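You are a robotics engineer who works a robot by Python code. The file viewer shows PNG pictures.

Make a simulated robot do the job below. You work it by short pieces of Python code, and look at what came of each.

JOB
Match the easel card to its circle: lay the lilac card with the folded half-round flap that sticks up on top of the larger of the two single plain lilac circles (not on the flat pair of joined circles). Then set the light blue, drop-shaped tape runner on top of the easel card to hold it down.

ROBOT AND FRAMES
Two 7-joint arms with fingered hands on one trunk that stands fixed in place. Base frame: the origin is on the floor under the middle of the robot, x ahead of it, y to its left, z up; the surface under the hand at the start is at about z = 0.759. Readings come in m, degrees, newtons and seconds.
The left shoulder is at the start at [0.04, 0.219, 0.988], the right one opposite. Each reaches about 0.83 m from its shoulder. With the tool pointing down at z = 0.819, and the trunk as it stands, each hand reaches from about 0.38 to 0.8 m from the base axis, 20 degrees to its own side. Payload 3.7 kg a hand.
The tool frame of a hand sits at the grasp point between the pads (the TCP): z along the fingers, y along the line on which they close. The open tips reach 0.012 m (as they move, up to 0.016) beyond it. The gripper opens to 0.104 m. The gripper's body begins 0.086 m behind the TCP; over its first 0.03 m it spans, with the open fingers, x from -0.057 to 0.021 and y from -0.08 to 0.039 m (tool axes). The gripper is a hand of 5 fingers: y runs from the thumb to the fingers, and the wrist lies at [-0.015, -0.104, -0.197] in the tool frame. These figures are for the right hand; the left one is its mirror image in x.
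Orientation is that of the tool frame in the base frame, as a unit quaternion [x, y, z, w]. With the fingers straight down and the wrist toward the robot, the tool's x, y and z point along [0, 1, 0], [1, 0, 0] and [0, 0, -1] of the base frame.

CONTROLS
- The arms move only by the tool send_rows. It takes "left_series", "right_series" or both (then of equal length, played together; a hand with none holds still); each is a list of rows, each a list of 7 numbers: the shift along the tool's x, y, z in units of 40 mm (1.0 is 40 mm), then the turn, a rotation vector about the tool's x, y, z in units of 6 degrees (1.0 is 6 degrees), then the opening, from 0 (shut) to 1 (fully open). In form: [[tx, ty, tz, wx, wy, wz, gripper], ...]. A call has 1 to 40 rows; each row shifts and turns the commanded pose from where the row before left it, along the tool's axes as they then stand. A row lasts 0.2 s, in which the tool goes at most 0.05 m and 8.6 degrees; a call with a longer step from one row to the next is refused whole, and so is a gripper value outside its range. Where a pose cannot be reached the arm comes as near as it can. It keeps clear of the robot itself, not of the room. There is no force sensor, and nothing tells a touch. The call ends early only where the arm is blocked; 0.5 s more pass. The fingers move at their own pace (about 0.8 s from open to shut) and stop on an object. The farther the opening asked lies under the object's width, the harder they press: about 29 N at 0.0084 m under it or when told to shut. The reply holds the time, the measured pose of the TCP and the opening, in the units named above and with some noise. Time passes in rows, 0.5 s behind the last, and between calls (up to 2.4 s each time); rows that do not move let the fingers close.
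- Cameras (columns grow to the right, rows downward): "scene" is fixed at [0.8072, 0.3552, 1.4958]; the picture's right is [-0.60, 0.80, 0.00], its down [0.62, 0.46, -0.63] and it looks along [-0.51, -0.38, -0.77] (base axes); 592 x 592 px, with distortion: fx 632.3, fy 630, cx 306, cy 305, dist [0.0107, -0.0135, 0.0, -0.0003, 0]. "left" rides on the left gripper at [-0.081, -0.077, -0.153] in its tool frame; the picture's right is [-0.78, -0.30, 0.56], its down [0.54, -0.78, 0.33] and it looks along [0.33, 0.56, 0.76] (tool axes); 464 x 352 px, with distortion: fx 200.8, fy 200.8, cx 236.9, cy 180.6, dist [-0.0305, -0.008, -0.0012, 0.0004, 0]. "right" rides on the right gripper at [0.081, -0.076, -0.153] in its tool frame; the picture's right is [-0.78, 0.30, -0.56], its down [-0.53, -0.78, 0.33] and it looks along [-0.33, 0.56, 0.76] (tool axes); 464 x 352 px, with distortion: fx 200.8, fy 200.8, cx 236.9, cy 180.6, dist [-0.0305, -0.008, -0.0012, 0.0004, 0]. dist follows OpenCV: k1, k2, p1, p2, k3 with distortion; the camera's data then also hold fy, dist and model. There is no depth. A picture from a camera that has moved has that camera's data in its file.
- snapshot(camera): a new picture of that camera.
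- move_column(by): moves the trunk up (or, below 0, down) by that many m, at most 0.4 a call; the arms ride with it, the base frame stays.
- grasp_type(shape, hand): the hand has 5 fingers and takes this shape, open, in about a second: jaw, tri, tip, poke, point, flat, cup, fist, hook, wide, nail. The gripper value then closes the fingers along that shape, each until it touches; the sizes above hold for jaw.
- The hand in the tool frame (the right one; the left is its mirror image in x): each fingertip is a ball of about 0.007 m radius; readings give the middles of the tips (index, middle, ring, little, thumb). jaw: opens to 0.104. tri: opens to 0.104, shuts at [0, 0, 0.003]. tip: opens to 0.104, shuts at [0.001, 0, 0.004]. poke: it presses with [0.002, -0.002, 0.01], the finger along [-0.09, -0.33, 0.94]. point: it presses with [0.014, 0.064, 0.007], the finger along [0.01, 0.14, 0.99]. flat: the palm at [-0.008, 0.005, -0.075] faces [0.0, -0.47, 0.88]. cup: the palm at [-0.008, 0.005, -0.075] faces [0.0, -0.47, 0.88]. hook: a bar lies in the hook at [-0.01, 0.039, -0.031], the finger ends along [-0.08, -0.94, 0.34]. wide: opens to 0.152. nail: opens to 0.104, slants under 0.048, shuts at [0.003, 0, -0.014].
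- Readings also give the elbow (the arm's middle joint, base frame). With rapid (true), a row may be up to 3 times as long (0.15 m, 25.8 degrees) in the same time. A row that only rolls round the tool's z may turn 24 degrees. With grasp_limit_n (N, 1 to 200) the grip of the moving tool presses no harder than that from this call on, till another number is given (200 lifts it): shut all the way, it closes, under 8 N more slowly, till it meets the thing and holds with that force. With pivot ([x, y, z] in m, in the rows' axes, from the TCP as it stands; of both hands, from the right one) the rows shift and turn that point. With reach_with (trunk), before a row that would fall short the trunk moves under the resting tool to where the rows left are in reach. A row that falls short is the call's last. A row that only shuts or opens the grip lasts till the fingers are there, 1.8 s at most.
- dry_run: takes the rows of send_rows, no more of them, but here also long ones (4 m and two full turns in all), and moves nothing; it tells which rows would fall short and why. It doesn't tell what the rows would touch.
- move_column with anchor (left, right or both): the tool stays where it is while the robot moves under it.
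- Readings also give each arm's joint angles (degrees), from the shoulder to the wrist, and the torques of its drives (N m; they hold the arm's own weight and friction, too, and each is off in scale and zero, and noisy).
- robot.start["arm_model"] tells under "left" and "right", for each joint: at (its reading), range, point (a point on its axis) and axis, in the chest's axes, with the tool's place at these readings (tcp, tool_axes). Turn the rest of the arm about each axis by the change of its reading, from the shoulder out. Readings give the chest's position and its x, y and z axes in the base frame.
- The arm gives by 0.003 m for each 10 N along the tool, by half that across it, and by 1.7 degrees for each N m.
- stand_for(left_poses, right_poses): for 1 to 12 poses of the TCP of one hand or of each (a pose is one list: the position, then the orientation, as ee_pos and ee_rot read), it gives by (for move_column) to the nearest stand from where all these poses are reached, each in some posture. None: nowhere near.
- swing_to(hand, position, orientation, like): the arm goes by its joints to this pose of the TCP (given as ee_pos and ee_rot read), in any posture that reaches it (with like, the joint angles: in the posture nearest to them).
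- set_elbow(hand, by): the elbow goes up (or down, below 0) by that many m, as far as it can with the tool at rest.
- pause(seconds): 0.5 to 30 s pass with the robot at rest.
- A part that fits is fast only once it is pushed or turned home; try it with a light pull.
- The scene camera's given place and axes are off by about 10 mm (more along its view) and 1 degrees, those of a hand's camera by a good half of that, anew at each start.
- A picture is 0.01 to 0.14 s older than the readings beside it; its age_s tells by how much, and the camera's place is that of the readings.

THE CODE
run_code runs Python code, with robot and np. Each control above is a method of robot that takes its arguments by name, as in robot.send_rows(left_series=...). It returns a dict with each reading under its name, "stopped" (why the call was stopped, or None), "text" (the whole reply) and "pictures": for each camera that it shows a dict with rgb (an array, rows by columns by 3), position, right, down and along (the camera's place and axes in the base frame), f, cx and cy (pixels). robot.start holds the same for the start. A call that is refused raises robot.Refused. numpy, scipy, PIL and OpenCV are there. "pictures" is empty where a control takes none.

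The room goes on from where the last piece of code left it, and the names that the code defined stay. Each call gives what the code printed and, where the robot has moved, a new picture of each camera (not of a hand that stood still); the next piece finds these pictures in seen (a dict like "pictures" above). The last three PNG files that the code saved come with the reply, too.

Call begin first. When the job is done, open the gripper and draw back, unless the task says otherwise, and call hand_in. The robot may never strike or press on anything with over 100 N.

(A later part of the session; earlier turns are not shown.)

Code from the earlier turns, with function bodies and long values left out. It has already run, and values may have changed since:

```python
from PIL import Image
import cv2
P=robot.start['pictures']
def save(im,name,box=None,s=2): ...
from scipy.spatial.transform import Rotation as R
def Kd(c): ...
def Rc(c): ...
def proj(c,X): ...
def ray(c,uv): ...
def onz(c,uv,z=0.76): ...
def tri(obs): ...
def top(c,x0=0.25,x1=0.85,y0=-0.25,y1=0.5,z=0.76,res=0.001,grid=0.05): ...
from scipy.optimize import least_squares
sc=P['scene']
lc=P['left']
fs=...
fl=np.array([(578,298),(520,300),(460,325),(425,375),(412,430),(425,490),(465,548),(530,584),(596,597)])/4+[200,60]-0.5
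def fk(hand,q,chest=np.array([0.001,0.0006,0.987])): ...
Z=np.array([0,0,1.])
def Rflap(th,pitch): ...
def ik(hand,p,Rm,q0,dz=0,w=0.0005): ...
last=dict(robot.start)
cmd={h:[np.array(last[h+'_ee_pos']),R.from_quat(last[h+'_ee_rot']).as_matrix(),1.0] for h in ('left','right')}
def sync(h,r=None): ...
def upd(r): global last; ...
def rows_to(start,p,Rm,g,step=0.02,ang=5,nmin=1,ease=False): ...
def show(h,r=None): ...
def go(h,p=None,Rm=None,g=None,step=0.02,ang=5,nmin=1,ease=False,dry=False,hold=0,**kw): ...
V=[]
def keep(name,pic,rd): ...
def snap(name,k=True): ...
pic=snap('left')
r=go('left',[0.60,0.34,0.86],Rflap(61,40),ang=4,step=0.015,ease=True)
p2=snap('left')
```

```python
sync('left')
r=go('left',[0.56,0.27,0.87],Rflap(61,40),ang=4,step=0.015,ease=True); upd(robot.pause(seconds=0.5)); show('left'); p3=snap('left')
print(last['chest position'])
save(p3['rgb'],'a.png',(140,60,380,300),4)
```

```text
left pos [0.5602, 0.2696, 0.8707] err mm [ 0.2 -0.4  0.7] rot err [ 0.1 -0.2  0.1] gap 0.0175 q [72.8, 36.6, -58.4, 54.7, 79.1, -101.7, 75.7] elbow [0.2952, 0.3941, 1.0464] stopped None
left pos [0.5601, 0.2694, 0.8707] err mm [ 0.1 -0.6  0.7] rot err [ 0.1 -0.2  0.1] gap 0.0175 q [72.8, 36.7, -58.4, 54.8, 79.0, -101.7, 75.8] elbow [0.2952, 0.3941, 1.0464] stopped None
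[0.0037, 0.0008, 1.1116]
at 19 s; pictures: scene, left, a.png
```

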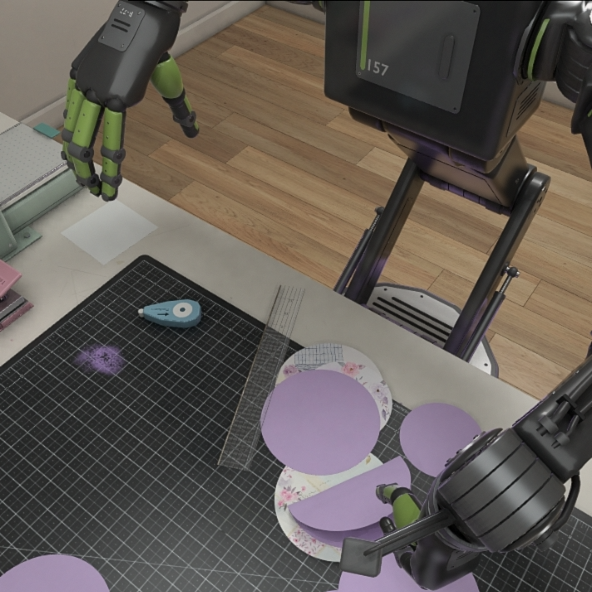

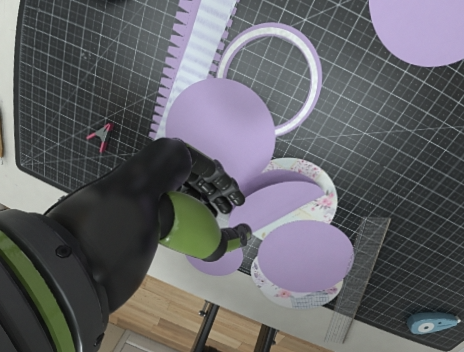

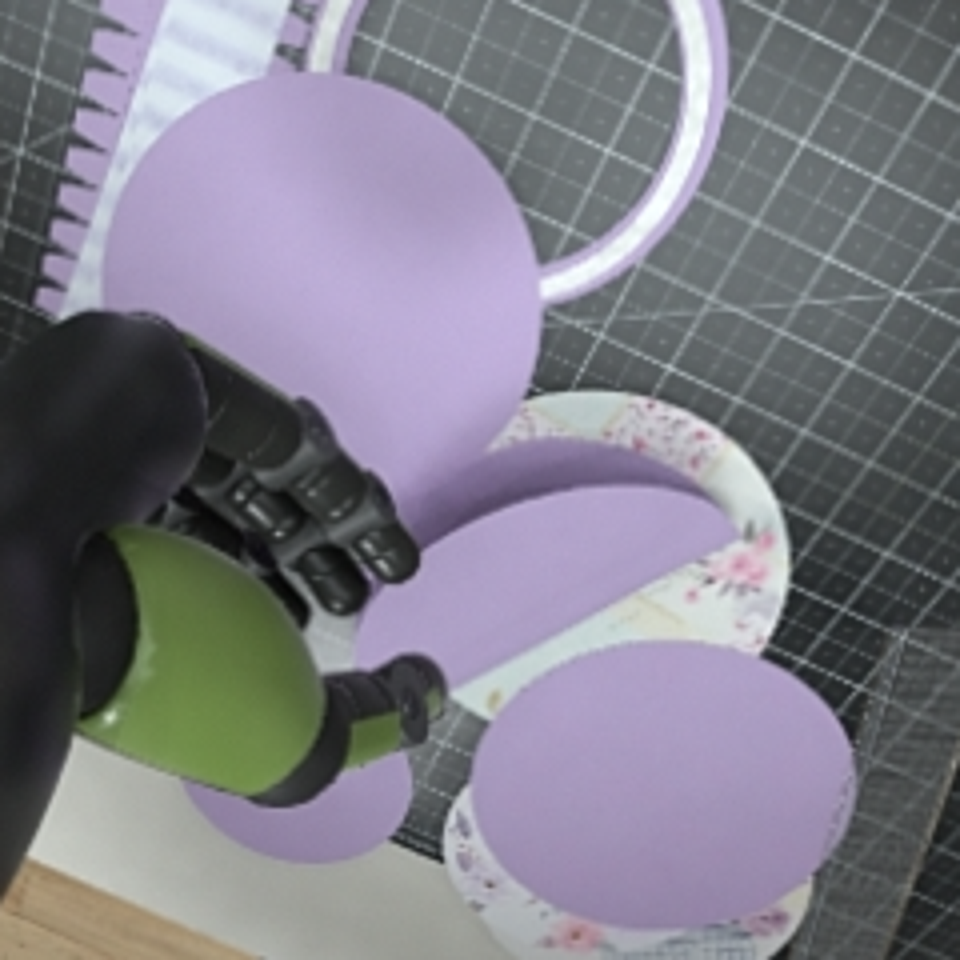

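```python
CAL={k:np.zeros(6) for k in ('scene','left','right')}; Z0=0.760
def cor(name,pic,cal=None):
    d=(cal or CAL)[name]; M=Rc(pic); U,_,Vt=np.linalg.svd(M); M=U@Vt
    c=dict(pic); c['position']=np.array(pic['position'])+M.T@d[:3]; M2=R.from_rotvec(d[3:]).as_matrix()@M
    c['right'],c['down'],c['along']=M2; return c
def handmask(name,shape):
    m=np.ones(shape[:2],np.uint8)*255
    poly=np.array([(0,195),(50,195),(150,130),(195,130),(260,190),(275,295),(160,275),(130,352),(0,352)])
    if name=='left': cv2.fillPoly(m,[poly],0)
    if name=='right': poly[:,0]=474-poly[:,0]; cv2.fillPoly(m,[poly],0)
    return m
def matches(V,z):
    x0,x1,y0,y1,res=0.38,0.90,-0.27,0.60,0.001
    T=[]
    for name,pic,_,_ in V:
        c=cor(name,pic); g=top(c,x0,x1,y0,y1,z,res,0).mean(2).astype(np.float32)
        c2=dict(c); c2['rgb']=handmask(name,pic['rgb'].shape); m=top(c2,x0,x1,y0,y1,z,res,0)>250
        g2=cv2.GaussianBlur(g,(0,0),1.2)-cv2.GaussianBlur(g,(0,0),6)
        T.append((c,g2,m,g))
    M=[]; h=25; s=9
    for i in range(len(V)):
        for j in range(i+1,len(V)):
            for r0 in range(h+s,T[0][1].shape[0]-h-s,30):
                for c0 in range(h+s,T[0][1].shape[1]-h-s,30):
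                    sl=(slice(r0-h-s,r0+h+s+1),slice(c0-h-s,c0+h+s+1)); sa=(slice(r0-h,r0+h+1),slice(c0-h,c0+h+1))
                    if not(T[i][2][sa].all() and T[j][2][sl].all()): continue
                    if (T[i][3][sa]>150).mean()>0.05: continue
                    cc=cv2.matchTemplate(T[j][1][sl],T[i][1][sa],cv2.TM_CCOEFF_NORMED); _,mx,_,(u,v)=cv2.minMaxLoc(cc)
                    if mx<0.6 or u in(0,2*s) or v in(0,2*s): continue
                    du=0.5*(cc[v,u-1]-cc[v,u+1])/(cc[v,u-1]-2*mx+cc[v,u+1]); dv=0.5*(cc[v-1,u]-cc[v+1,u])/(cc[v-1,u]-2*mx+cc[v+1,u])
                    A=[x1-r0*res,y1-c0*res,z]; B=[x1-(r0+v+dv-s)*res,y1-(c0+u+du-s)*res,z]
                    M.append((i,j,*proj(T[i][0],A)[0],*proj(T[j][0],B)[0]))
    return np.array(M)
def calib(V):
    global Z0
    M=matches(V,Z0); names=list(CAL)
    sig=np.r_[[.008,.008,.012],[.014]*3,([.004]*3+[.008]*3)*2]
    groups=[(i,j,M[(M[:,0]==i)&(M[:,1]==j)]) for i in range(len(V)) for j in range(len(V))]; groups=[g for g in groups if len(g[2])]
    def res(p):
        cal={n:p[6*k:6*k+6] for k,n in enumerate(names)}; C=[cor(v[0],v[1],cal) for v in V]; o=[]
        for i,j,m in groups: o.append(((onz(C[i],m[:,2:4],p[18])-onz(C[j],m[:,4:6],p[18]))[:,:2]).ravel()/0.001)
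        return np.r_[np.concatenate(o),p[:18]/sig*2]
    p0=np.r_[np.concatenate([CAL[n] for n in names]),Z0]
    s=least_squares(res,p0,loss='soft_l1',x_scale=0.005)
    for k,n in enumerate(names): CAL[n]=s.x[6*k:6*k+6]
    Z0=s.x[18]; print(len(M),'median res mm',np.median(np.abs(res(p0)[:-18])).round(2),np.median(np.abs(s.fun[:-18])).round(2),'Z0',Z0.round(4))
    for n in names: print(n,np.round(CAL[n][:3]*1000,1),np.round(np.degrees(CAL[n][3:]),2))
calib(V); calib(V)
```

```text
1128 median res mm 3.63 0.38 Z0 0.7559
scene [-5.5  8.8 23.3] [-0.41 -0.2  -0.78]
left [6.3 0.5 5.6] [-0.21 -0.2   0.55]
right [-2.6 -2.3  4.8] [0.49 0.23 0.08]
1236 median res mm 0.38 0.36 Z0 0.7552
scene [-7.7  9.9 24.5] [-0.45 -0.32 -0.85]
left [7.3 0.8 6.2] [-0.3  -0.19  0.56]
right [-2.4 -1.8  5.8] [0.52 0.22 0.02]
at 19 s; pictures: none, as the robot has not moved
```

```python
def overlay(c,pts,box,s,rad=None,col=(255,255,0),im=None):
    if im is None: im=np.array(Image.fromarray(c['rgb']).crop(box).resize((int((box[2]-box[0])*s),int((box[3]-box[1])*s)),Image.BICUBIC))
    pts=np.atleast_2d(pts); uv=(proj(c,pts)+0.5-np.array(box[:2]))*s-0.5
    for p,X in zip(uv,pts):
        rr=1 if rad is None else int(rad*c['f']*s/((X-c['position'])@np.array(c['along'])))
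        cv2.circle(im,(int(round(p[0])),int(round(p[1]))),rr,col,1 if rad else -1,cv2.LINE_AA)
    return im
def tips(h,rd=None):
    rd=rd or last; return np.array(rd[h+'_ee_pos'])+np.array(rd[h+'_fingertips'])@R.from_quat(rd[h+'_ee_rot']).as_matrix().T
def gam(c,g=0.55):
    c=dict(c); c['rgb']=(255*(c['rgb']/255.)**g).astype(np.uint8); return c
box=(190,160,280,260)
im=overlay(gam(p3),tips('left'),box,9,0.007); im=overlay(cor('left',p3),tips('left'),box,9,0.007,(255,0,0),im); Image.fromarray(im).save('a.png')
ps=snap('scene',False)
box=(360,470,450,560)
im=overlay(gam(ps),tips('left'),box,9,0.007); im=overlay(cor('scene',ps),tips('left'),box,9,0.007,(255,0,0),im); Image.fromarray(im).save('b.png')
box=(60,100,220,220)
im=overlay(gam(ps),tips('right'),box,6,0.007); im=overlay(cor('scene',ps),tips('right'),box,6,0.007,(255,0,0),im); Image.fromarray(im).save('c.png')
```

```text
at 19 s; pictures: a.png, b.png, c.png
```

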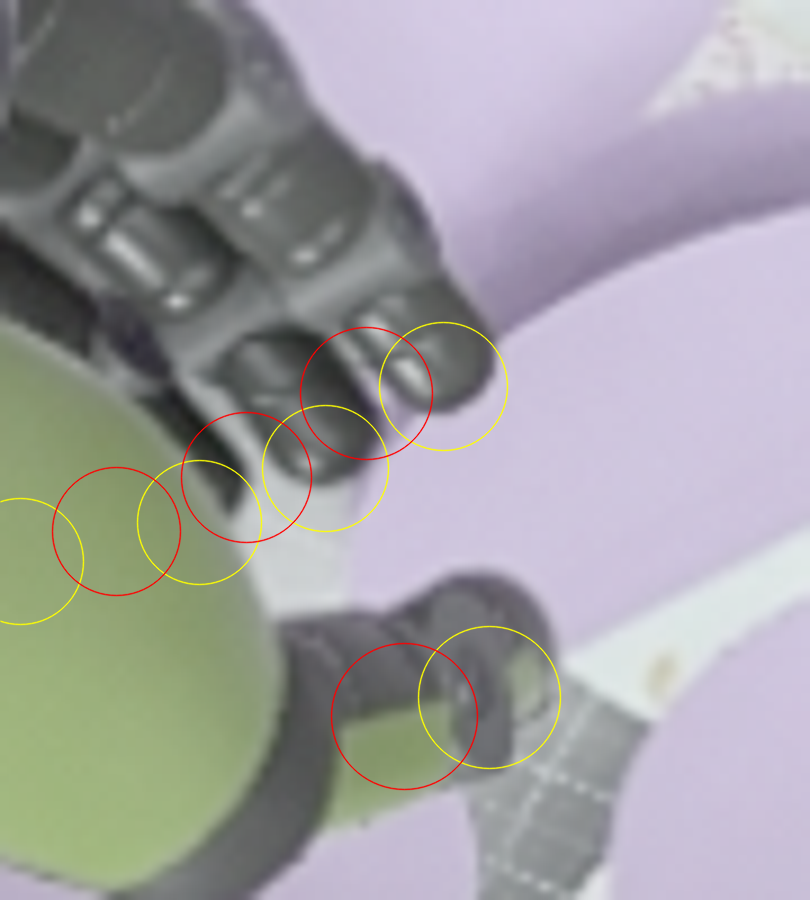

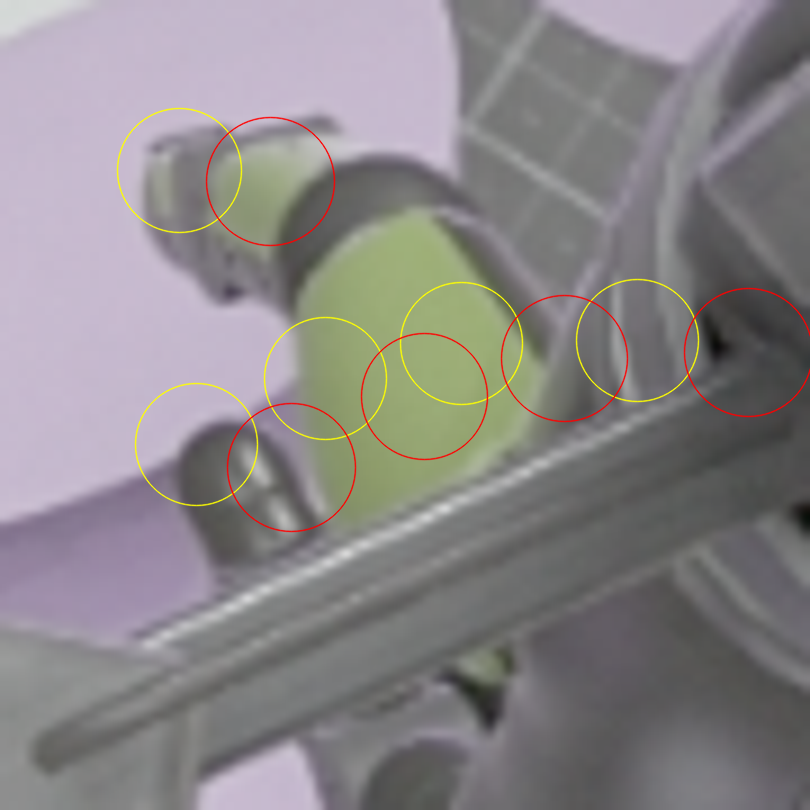

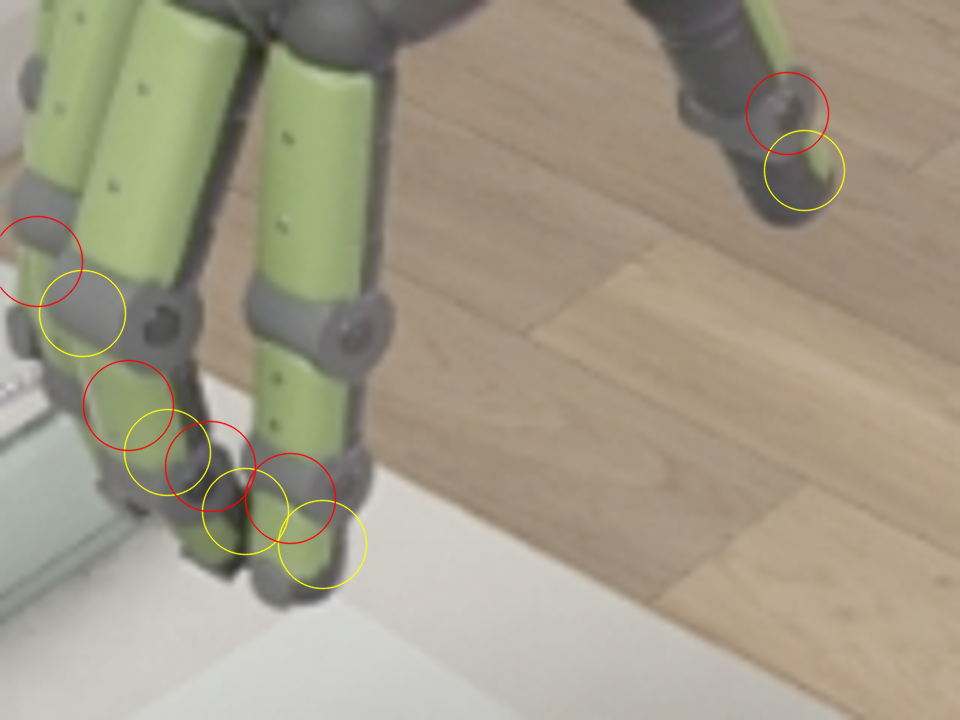

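```python
ANC=[('left',p3,tips('left')[0],(238.4,198.6)),('left',p3,tips('left')[1],(225.3,207.3)),
     ('scene',ps,tips('left')[0],(384.8,521.7)),('scene',ps,tips('right')[0],(109.5,193.7)),('scene',ps,tips('right')[4],(191.2,130.3))]
def calib(V,wz=None):
    global Z0
    M=matches(V,Z0); names=list(CAL)
    sig=np.r_[[.006,.006,.010],[.010]*3,([.003]*3+[.006]*3)*2]
    groups=[(i,j,M[(M[:,0]==i)&(M[:,1]==j)]) for i in range(len(V)) for j in range(len(V))]; groups=[g for g in groups if len(g[2])]
    def res(p):
        cal={n:p[6*k:6*k+6] for k,n in enumerate(names)}
        C=[]
        for k,v in enumerate(V):
            c=cor(v[0],v[1],cal)
            if v[0]!='scene': c=cor('x',c,{'x':p[19+6*k:25+6*k]})
            C.append(c)
        o=[]
        for i,j,m in groups:
            e=((onz(C[i],m[:,2:4],p[18])-onz(C[j],m[:,4:6],p[18]))[:,:2]).ravel()/0.001
            o.append(e/(1+(e/1.0)**2)**0.25/2)
        an=np.concatenate([proj(cor(n,pc,cal),X)[0]-uv for n,pc,X,uv in ANC])/1.0
        return np.r_[np.concatenate(o),p[:18]/sig,p[19:]/np.tile([.0005]*3+[.0015]*3,len(V)),[0 if wz is None else (p[18]-wz)/0.001],an]
    p0=np.r_[np.concatenate([CAL[n] for n in names]),Z0,np.zeros(6*len(V))]
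    s=least_squares(res,p0,x_scale=0.005)
    for k,n in enumerate(names): CAL[n]=s.x[6*k:6*k+6]
    Z0=s.x[18]; cov=np.linalg.inv(s.jac.T@s.jac)
    print(len(M),'median res mm',2*np.median(np.abs(s.fun[:2*len(M)])).round(2),'Z0',Z0.round(4),'+-',np.sqrt(cov[18,18]).round(4),'anchors',s.fun[-2*len(ANC):].round(1))
    for n in names: print(n,np.round(CAL[n][:3]*1000,1),np.round(np.degrees(CAL[n][3:]),2))
calib(V)
ims=[top(cor(v[0],v[1]),0.33,0.70,0.0,0.44,Z0+0.001,0.0005) for v in (V[0],V[5],V[1])]
for im,n in zip(ims,'abc'): Image.fromarray(im).save(n+'.png')
```

```text
1232 median res mm 0.12 Z0 0.7616 +- 0.0009 anchors [-0.5  0.3 -0.2  0.5 -0.   1.6  0.3 -0.7 -0.6 -0.4]
scene [-3.7  3.9  7.3] [-0.56 -0.33 -0.63]
left [ 0.8  3.4 -5. ] [-0.13  0.08  0.78]
right [ 1.2 -0.3 -6.3] [0.09 0.19 0.05]
at 19 s; pictures: a.png, b.png, c.png
```

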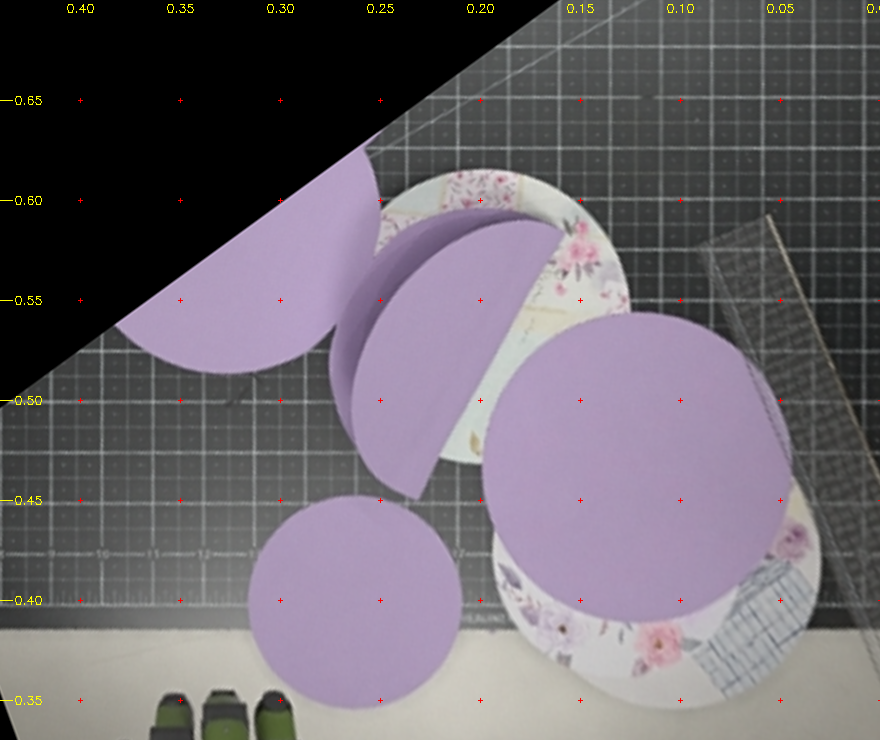

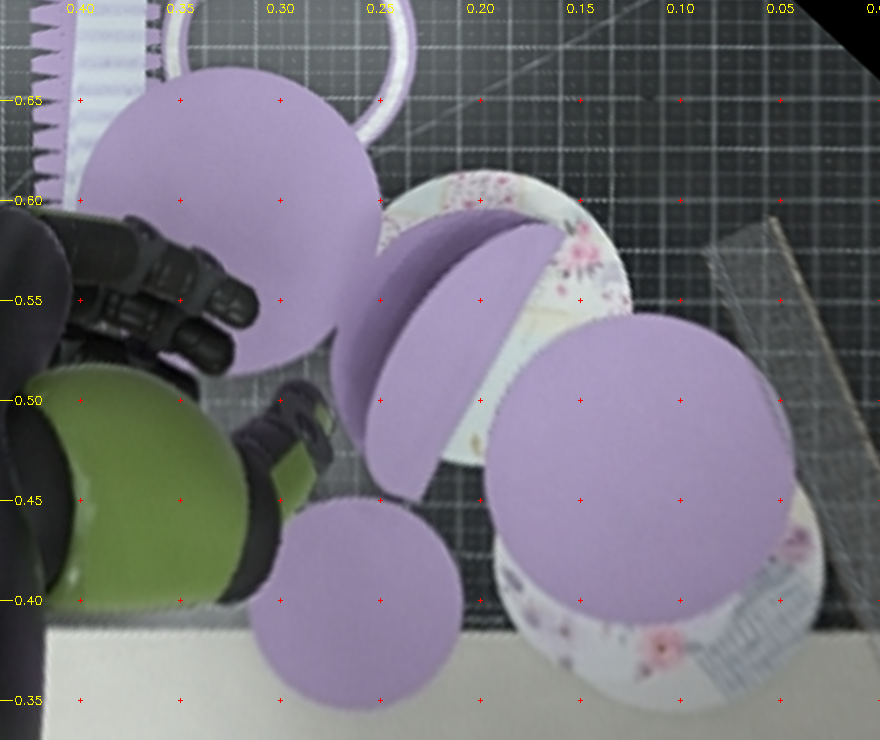

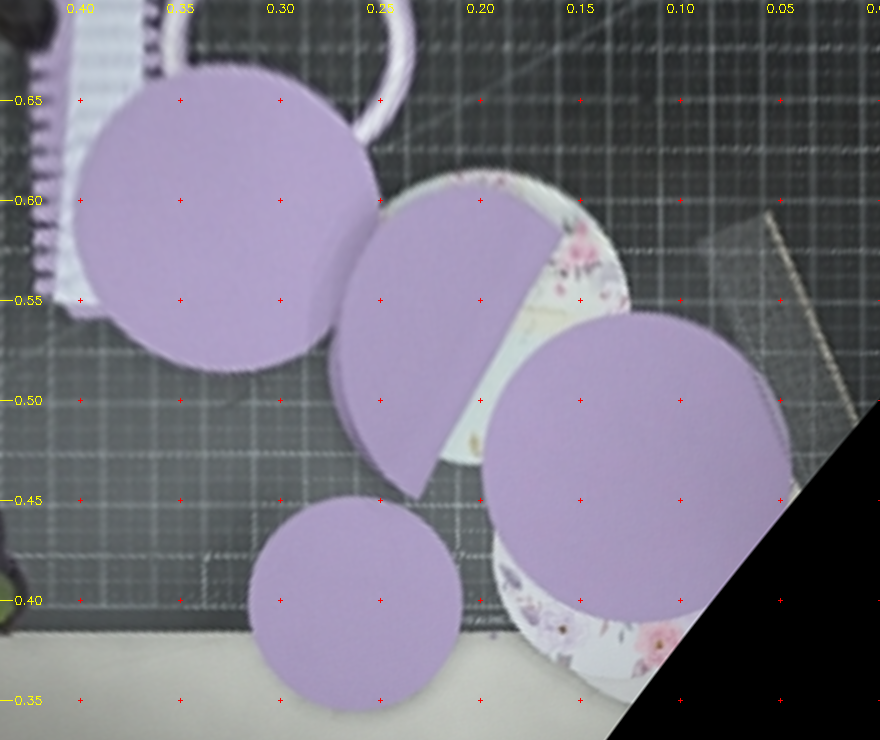

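```python
def cardpts(m,th,al,n=40,Rr=0.076,d=0.1495):
    a=np.array([np.cos(np.radians(th)),np.sin(np.radians(th)),0]); u=np.cross(a,Z); v=a*np.cos(np.radians(al))+Z*np.sin(np.radians(al))
    t=np.linspace(-np.pi/2,np.pi/2,n)[:,None]; t2=np.linspace(0,2*np.pi,2*n)[:,None]; m=np.array(m)
    return np.r_[m+Rr*(np.cos(t)*v+np.sin(t)*u)],np.r_[m+Rr*(np.cos(t)*a+np.sin(t)*u),m+d*a+Rr*(np.cos(t2)*a+np.sin(t2)*u)]
m0=np.array([0.518,0.195,0.7626]); th0=61.8
f2=np.array([(800,640),(770,625),(730,620),(660,630),(590,657),(520,700),(475,742),(459,772)])/4+[140,60]-0.5
f3=np.array([(720,515),(690,492),(630,485),(560,492),(480,520),(430,548)])/4+[140,60]-0.5
a=np.array([np.cos(np.radians(th0)),np.sin(np.radians(th0)),0]); u=np.cross(a,Z)
for c,f in ((cor('scene',sc),fs),(cor('left',lc),fl),(cor('left',p2),f2),(cor('left',p3),f3)):
    def res(p):
        uv=proj(c,cardpts(m0,th0,p[0],2000)[0]); return np.array([np.min(np.linalg.norm(uv-q,axis=1)) for q in f])
    als=np.arange(10,40,0.25); e=[np.sqrt(np.mean(res([x])**2)) for x in als]; print(als[np.argmin(e)],min(e))
F,B=cardpts(m0,th0,24)
for c,box,n in ((cor('left',p2),(220,170,380,290),'a'),(cor('left',lc),(280,110,400,230),'b'),(cor('scene',sc),(270,440,430,570),'c')):
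    im=overlay(c,F,box,6); im=overlay(c,B,box,6,None,(255,0,0),im); Image.fromarray(im).save(n+'.png')
```

```text
22.75 1.41242453256483
21.75 1.6494810889659253
26.5 0.8370879901461222
24.25 0.7173144415839833
at 19 s; pictures: a.png, b.png, c.png
```

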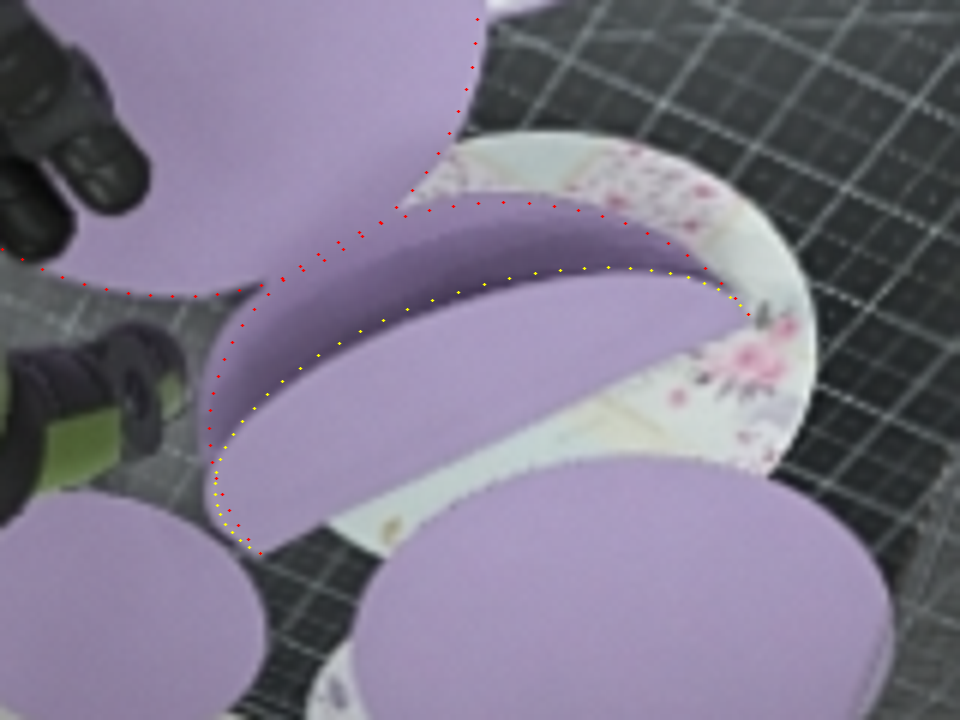

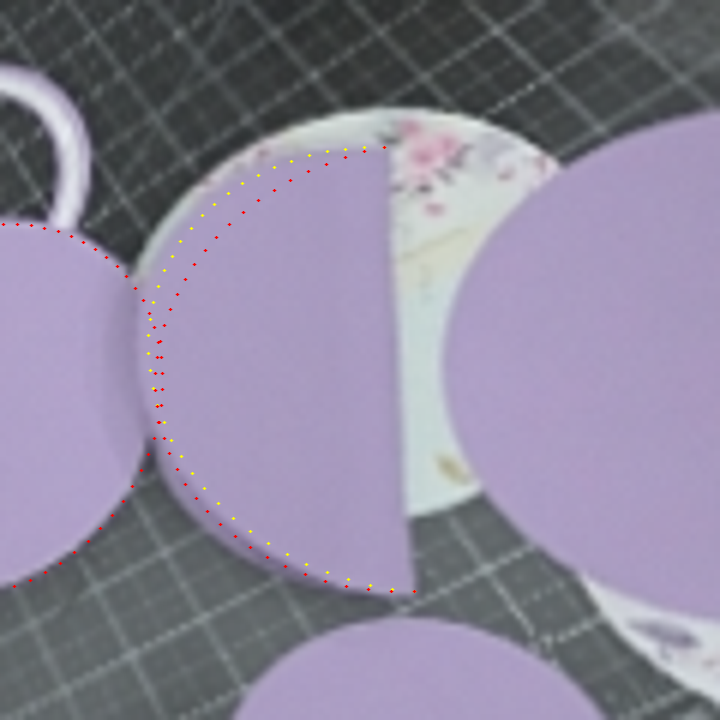

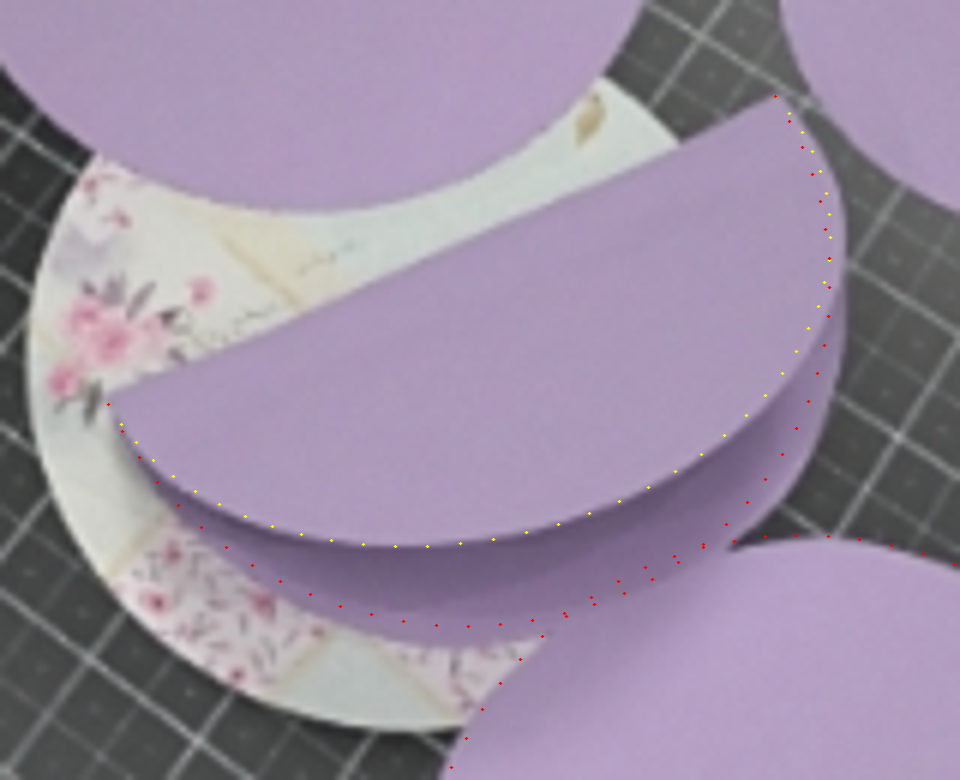

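```python
def cardpts(m,th,al,n=40,Rr=0.076,d=0.1495,e=0.0045):
    a=np.array([np.cos(np.radians(th)),np.sin(np.radians(th)),0]); u=np.cross(a,Z); v=a*np.cos(np.radians(al))+Z*np.sin(np.radians(al))
    t=np.linspace(-np.pi/2-e/Rr,np.pi/2+e/Rr,n)[:,None]; t2=np.linspace(0,2*np.pi,2*n)[:,None]; m=np.array(m)
    return np.r_[m+e*v+Rr*(np.cos(t)*v+np.sin(t)*u)],np.r_[m+e*a+Rr*(np.cos(t)*a+np.sin(t)*u),m+d*a+Rr*(np.cos(t2)*a+np.sin(t2)*u)]
for c,f in ((cor('scene',sc),fs),(cor('left',lc),fl),(cor('left',p2),f2),(cor('left',p3),f3)):
    def res(p):
        uv=proj(c,cardpts(m0,th0,p[0],2000)[0]); return np.array([np.min(np.linalg.norm(uv-q,axis=1)) for q in f])
    als=np.arange(10,40,0.25); e=[np.sqrt(np.mean(res([x])**2)) for x in als]; print(als[np.argmin(e)],min(e))
# index finger joints from the left camera, assumed in the plane x=-0.008
c=cor('left',p3); Rt=V[-1][3]; pt=V[-1][2]; o=Rt.T@(c['position']-pt)
for nm,uv in (('tip',(238.4,198.6)),('DIP',(233.5,184)),('PIP',(219.5,166.5))):
    d=Rt.T@ray(c,[uv])[0]
    for x in (-0.006,-0.012,-0.016): print(nm,np.round(o+d*(x-o[0])/d[0],4))
```

```text
27.0 0.8017966689239424
25.75 0.6539224235920118
28.75 0.8514266310462374
27.75 0.5320047252401167
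tip [-0.006   0.0177  0.0056]
tip [-0.012   0.0099 -0.0072]
tip [-0.016   0.0047 -0.0157]
DIP [-0.006   0.0365  0.0061]
DIP [-0.012   0.0272 -0.0067]
DIP [-0.016   0.0211 -0.0152]
PIP [-0.006   0.052  -0.0119]
PIP [-0.012   0.0415 -0.0232]
PIP [-0.016   0.0345 -0.0308]
at 19 s; pictures: none, as the robot has not moved
```

```python
r=go('left',[0.555,0.265,0.90],Rflap(th0,30),ang=4,step=0.015,ease=True)
r=upd(robot.grasp_type(shape='tri',hand='left')); print(r['left_fingertips'],r['left_finger_gap'])
r=go('left',g=0.17,hold=2); print(r['left_fingertips'])
r=go('left',g=0.0,hold=2,grasp_limit_n=10); print(r['left_fingertips'])
save(gam(r['pictures']['left'])['rgb'],'a.png',(140,110,300,290),5)
r=go('left',g=0.17,hold=2); print(r['left_fingertips'])
```

```text
left pos [0.5552, 0.2648, 0.899] err mm [ 0.2 -0.2 -1. ] rot err [-0.  -0.  -0.1] gap 0.0175 q [74.9, 34.6, -55.1, 46.3, 84.8, -107.3, 72.3] elbow [0.3044, 0.386, 1.0504] stopped None
[[-0.0091, 0.0564, 0.0026], [0.0092, 0.056, 0.0042], [0.0251, -0.0083, -0.0522], [0.0369, -0.0096, -0.0569], [-0.0003, -0.0584, 0.0023]] 0.0995
left pos [0.5552, 0.2647, 0.8989] err mm [ 0.2 -0.3 -1.1] rot err [ 0.1  0.  -0.2] gap 0.015 q [74.9, 34.6, -55.2, 46.3, 84.8, -107.3, 72.3] elbow [0.3044, 0.386, 1.0504] stopped None
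[[-0.0072, 0.0157, 0.0038], [0.0093, 0.0157, 0.0041], [0.0254, -0.0076, -0.0554], [0.0359, -0.0073, -0.0626], [0.0, -0.0164, 0.0034]]
left pos [0.5552, 0.2647, 0.8989] err mm [ 0.2 -0.3 -1.1] rot err [ 0.1  0.  -0.2] gap 0.0003 q [74.9, 34.6, -55.2, 46.3, 84.7, -107.3, 72.3] elbow [0.3044, 0.386, 1.0504] stopped None
[[-0.009, 0.0026, 0.0044], [0.0075, 0.0028, 0.0022], [0.0247, -0.0066, -0.0598], [0.0363, -0.0075, -0.0664], [-0.0001, -0.0037, 0.0021]]
Traceback (most recent call last):
  File "code14", line 6, in <module>
    save(gam(r['pictures']['left'])['rgb'],'a.png',(140,110,300,290),5)
             ~~~~~~~~~~~~~^^^^^^^^
KeyError: 'left'
at 25 s; pictures: scene, left
```

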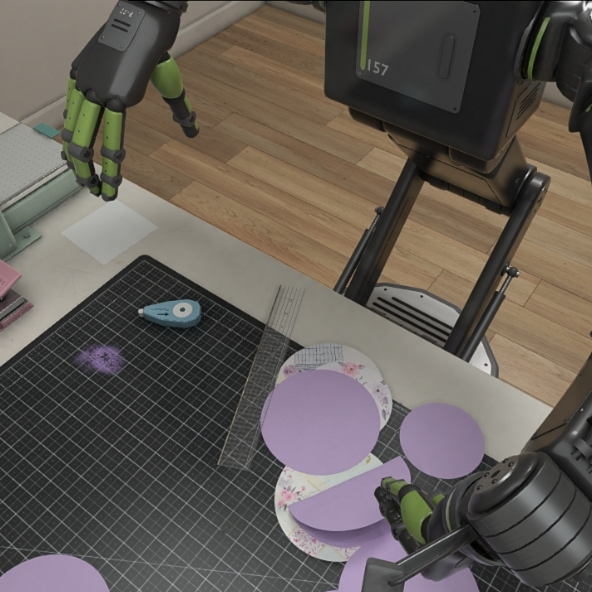

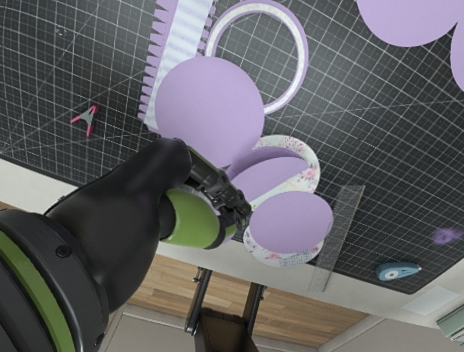

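```python
al=np.radians(27); v=a*np.cos(al)+Z*np.sin(al); nf=-a*np.sin(al)+Z*np.cos(al)
def onflap(s,dn=0,du=0): return m0+s*v+dn*nf+du*u
Rg=Rflap(th0,30)
r=go('left',g=0.2,hold=2); print(r['left_fingertips'])
print(onflap(0.104),onflap(0.064))
go('left',onflap(0.104),Rg,dry=True)
r=go('left',onflap(0.104)+[0,0,0.025],Rg,step=0.012,ease=True)
p4=snap('left'); print(last['chest position'])
F,B=cardpts(m0,th0,27); c=cor('left',p4); box=(150,110,350,290)
im=overlay(gam(c,0.7),F,box,5); im=overlay(c,tips('left')[[0,1,4]],box,5,0.007,(255,0,0),im); Image.fromarray(im).save('a.png')
```

```text
left pos [0.5552, 0.2647, 0.8989] err mm [ 0.2 -0.3 -1.1] rot err [ 0.1  0.  -0.2] gap 0.0217 q [74.9, 34.6, -55.2, 46.3, 84.8, -107.3, 72.3] elbow [0.3044, 0.386, 1.0504] stopped None
[[-0.0095, 0.0173, 0.004], [0.0093, 0.0171, 0.0044], [0.0251, -0.0073, -0.0563], [0.0358, -0.0078, -0.0622], [-0.0003, -0.0194, 0.0029]]
[0.56178876 0.2766657  0.80981501] [0.54494693 0.24525582 0.79165539]
every row is in reach
left fingertips at the last pose, as now bent (base frame): [[0.572, 0.277, 0.792], [0.556, 0.285, 0.792], [0.56, 0.328, 0.843], [0.553, 0.337, 0.847], [0.555, 0.266, 0.824]]
left pos [0.5604, 0.2771, 0.8338] err mm [-1.4  0.4 -1. ] rot err [-0.   0.1 -0.2] gap 0.0217 q [71.3, 31.1, -55.9, 36.0, 81.7, -101.1, 63.5] elbow [0.3094, 0.3683, 1.0331] stopped None
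[0.0039, 0.0007, 1.1116]
at 29 s; pictures: scene, left, a.png
```

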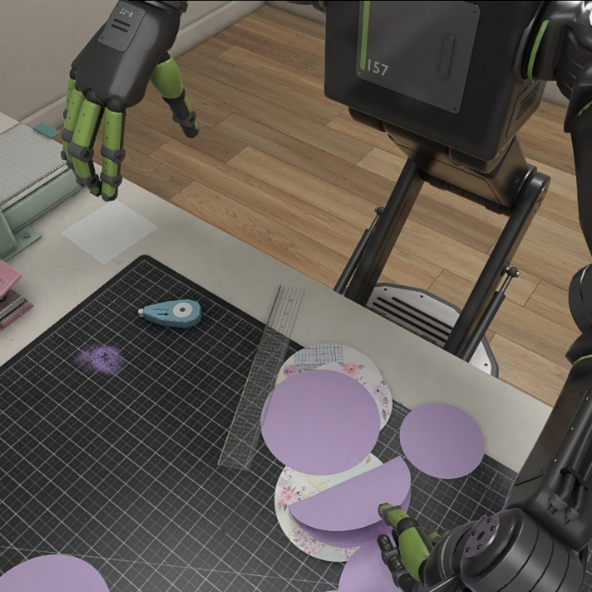

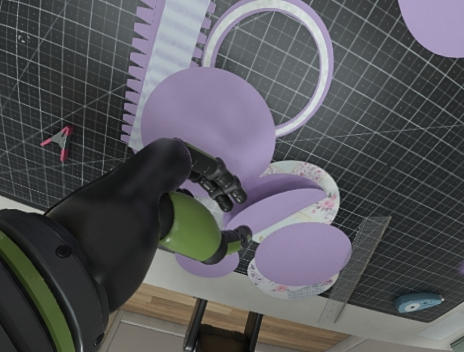

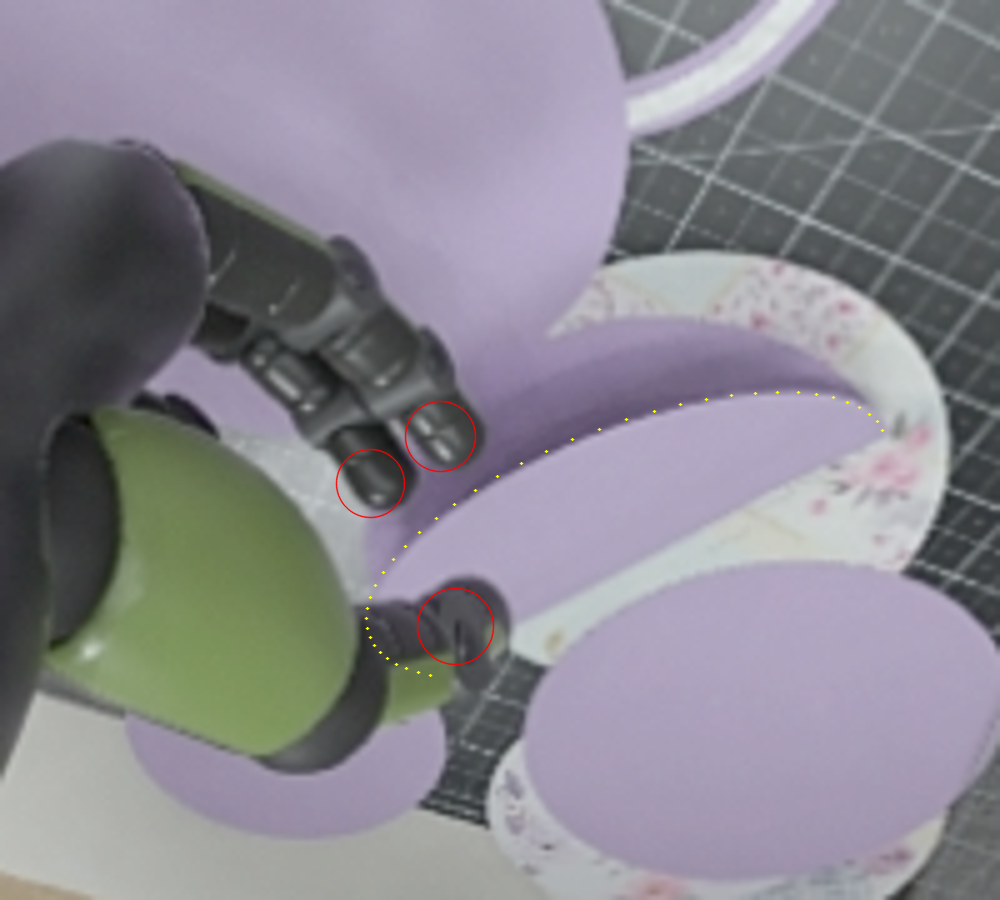

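```python
def view(al_=27.5,m=None,th=None):
    pl=snap('left',False); psn=snap('scene',False)
    F,B=cardpts(m0 if m is None else m,th0 if th is None else th,al_); c=cor('left',pl); box=(150,110,350,290)
    im=overlay(gam(c,0.7),F,box,5); im=overlay(c,tips('left')[[0,1,4]],box,5,0.007,(255,0,0),im); Image.fromarray(im).save('a.png')
    c=cor('scene',psn); box=(270,430,440,592)
    im=overlay(gam(c,0.7),F,box,5.5); im=overlay(c,tips('left')[[0,1,4]],box,5.5,0.007,(255,0,0),im); Image.fromarray(im).save('b.png')
    return pl,psn
r=go('left',onflap(0.100,0.002),Rg,step=0.006,ease=True)
print(tips('left').round(4))
_=view()
```

```text
left pos [0.5602, 0.2732, 0.8088] err mm [ 0.5  0.5 -1. ] rot err [ 0.1 -0.  -0.3] gap 0.0217 q [69.1, 30.1, -55.7, 34.5, 81.0, -98.6, 62.3] elbow [0.3087, 0.3653, 1.0234] stopped None
[[0.571  0.2733 0.7918]
 [0.5543 0.2818 0.7918]
 [0.5596 0.3248 0.8434]
 [0.5525 0.3341 0.8468]
 [0.5546 0.2623 0.8241]]
at 30 s; pictures: scene, left, a.png, b.png
```

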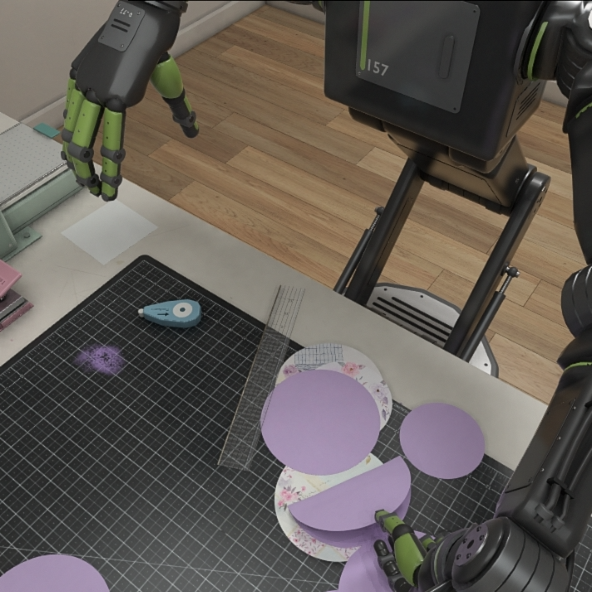

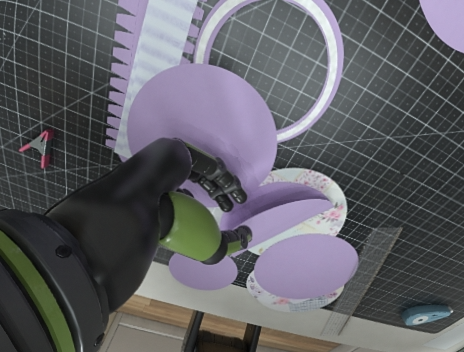

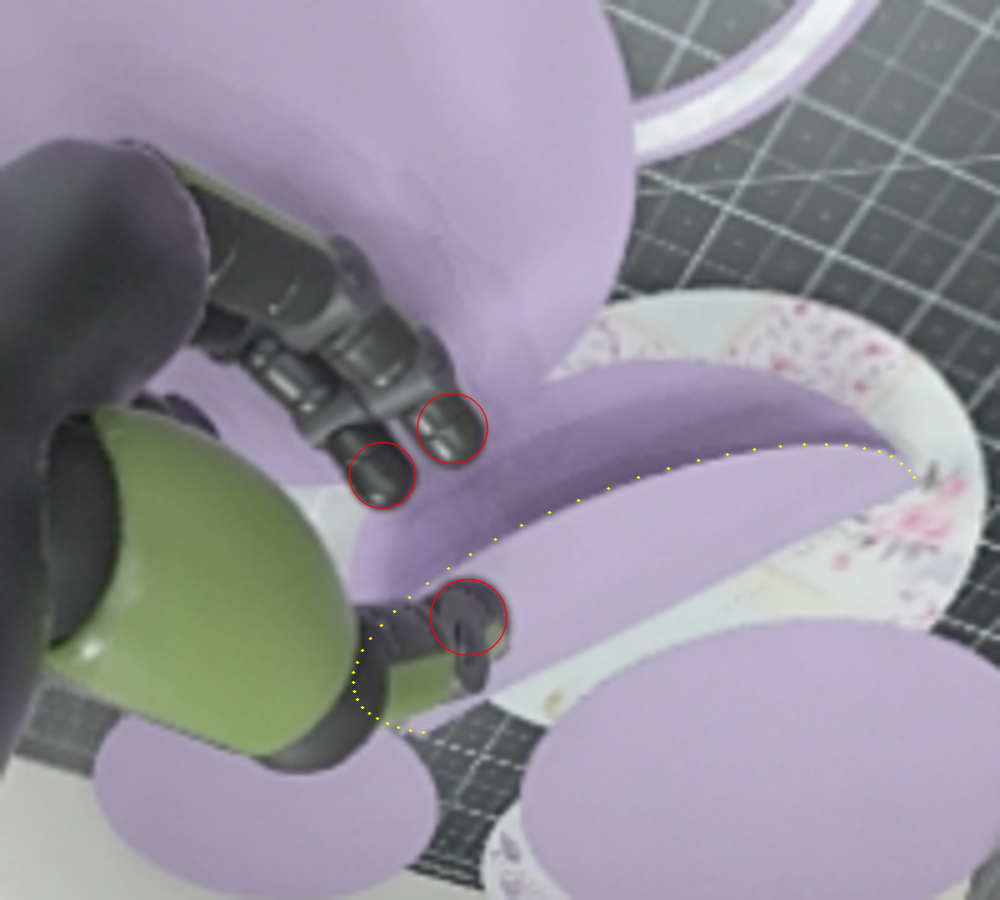

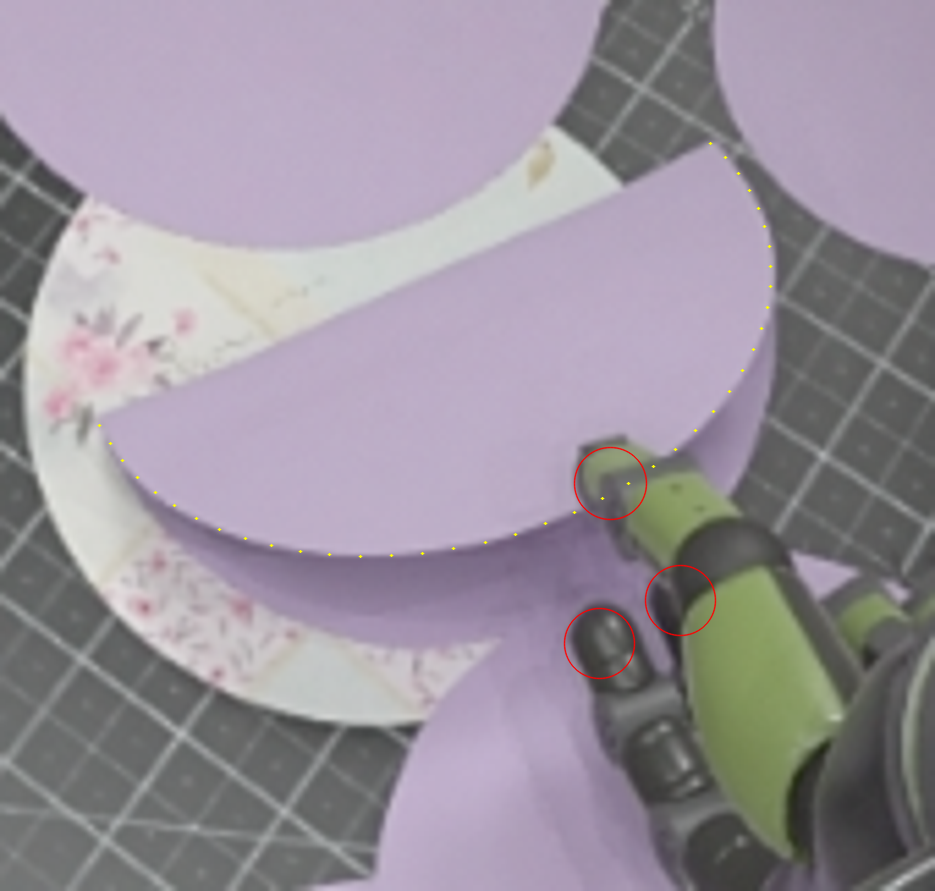

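```python
r=go('left',g=0.16,hold=1)
r=go('left',onflap(0.066,0.002),Rg,step=0.005,ease=True)
print(r['left_fingertips']); print(tips('left').round(4))
_=view()
```

```text
left pos [0.5603, 0.2732, 0.8089] err mm [ 0.6  0.5 -0.9] rot err [ 0.1 -0.  -0.3] gap 0.0179 q [69.2, 30.1, -55.7, 34.6, 81.0, -98.6, 62.3] elbow [0.3087, 0.3653, 1.0234] stopped None
left pos [0.5445, 0.245, 0.7938] err mm [-0.9 -1.  -0.5] rot err [ 0.1 -0.1 -0.2] gap 0.0161 q [65.0, 33.2, -57.3, 46.7, 84.1, -96.1, 70.3] elbow [0.2934, 0.38, 1.0019] stopped None
[[-0.0086, 0.015, 0.0037], [0.0092, 0.0158, 0.0044], [0.0245, -0.0074, -0.055], [0.0358, -0.0078, -0.0622], [0.0001, -0.0158, 0.0032]]
[[0.5541 0.2447 0.779 ]
 [0.5384 0.253  0.7779]
 [0.5438 0.2953 0.8278]
 [0.5367 0.3059 0.8317]
 [0.5393 0.2356 0.8059]]
at 34 s; pictures: scene, left, a.png, b.png
```

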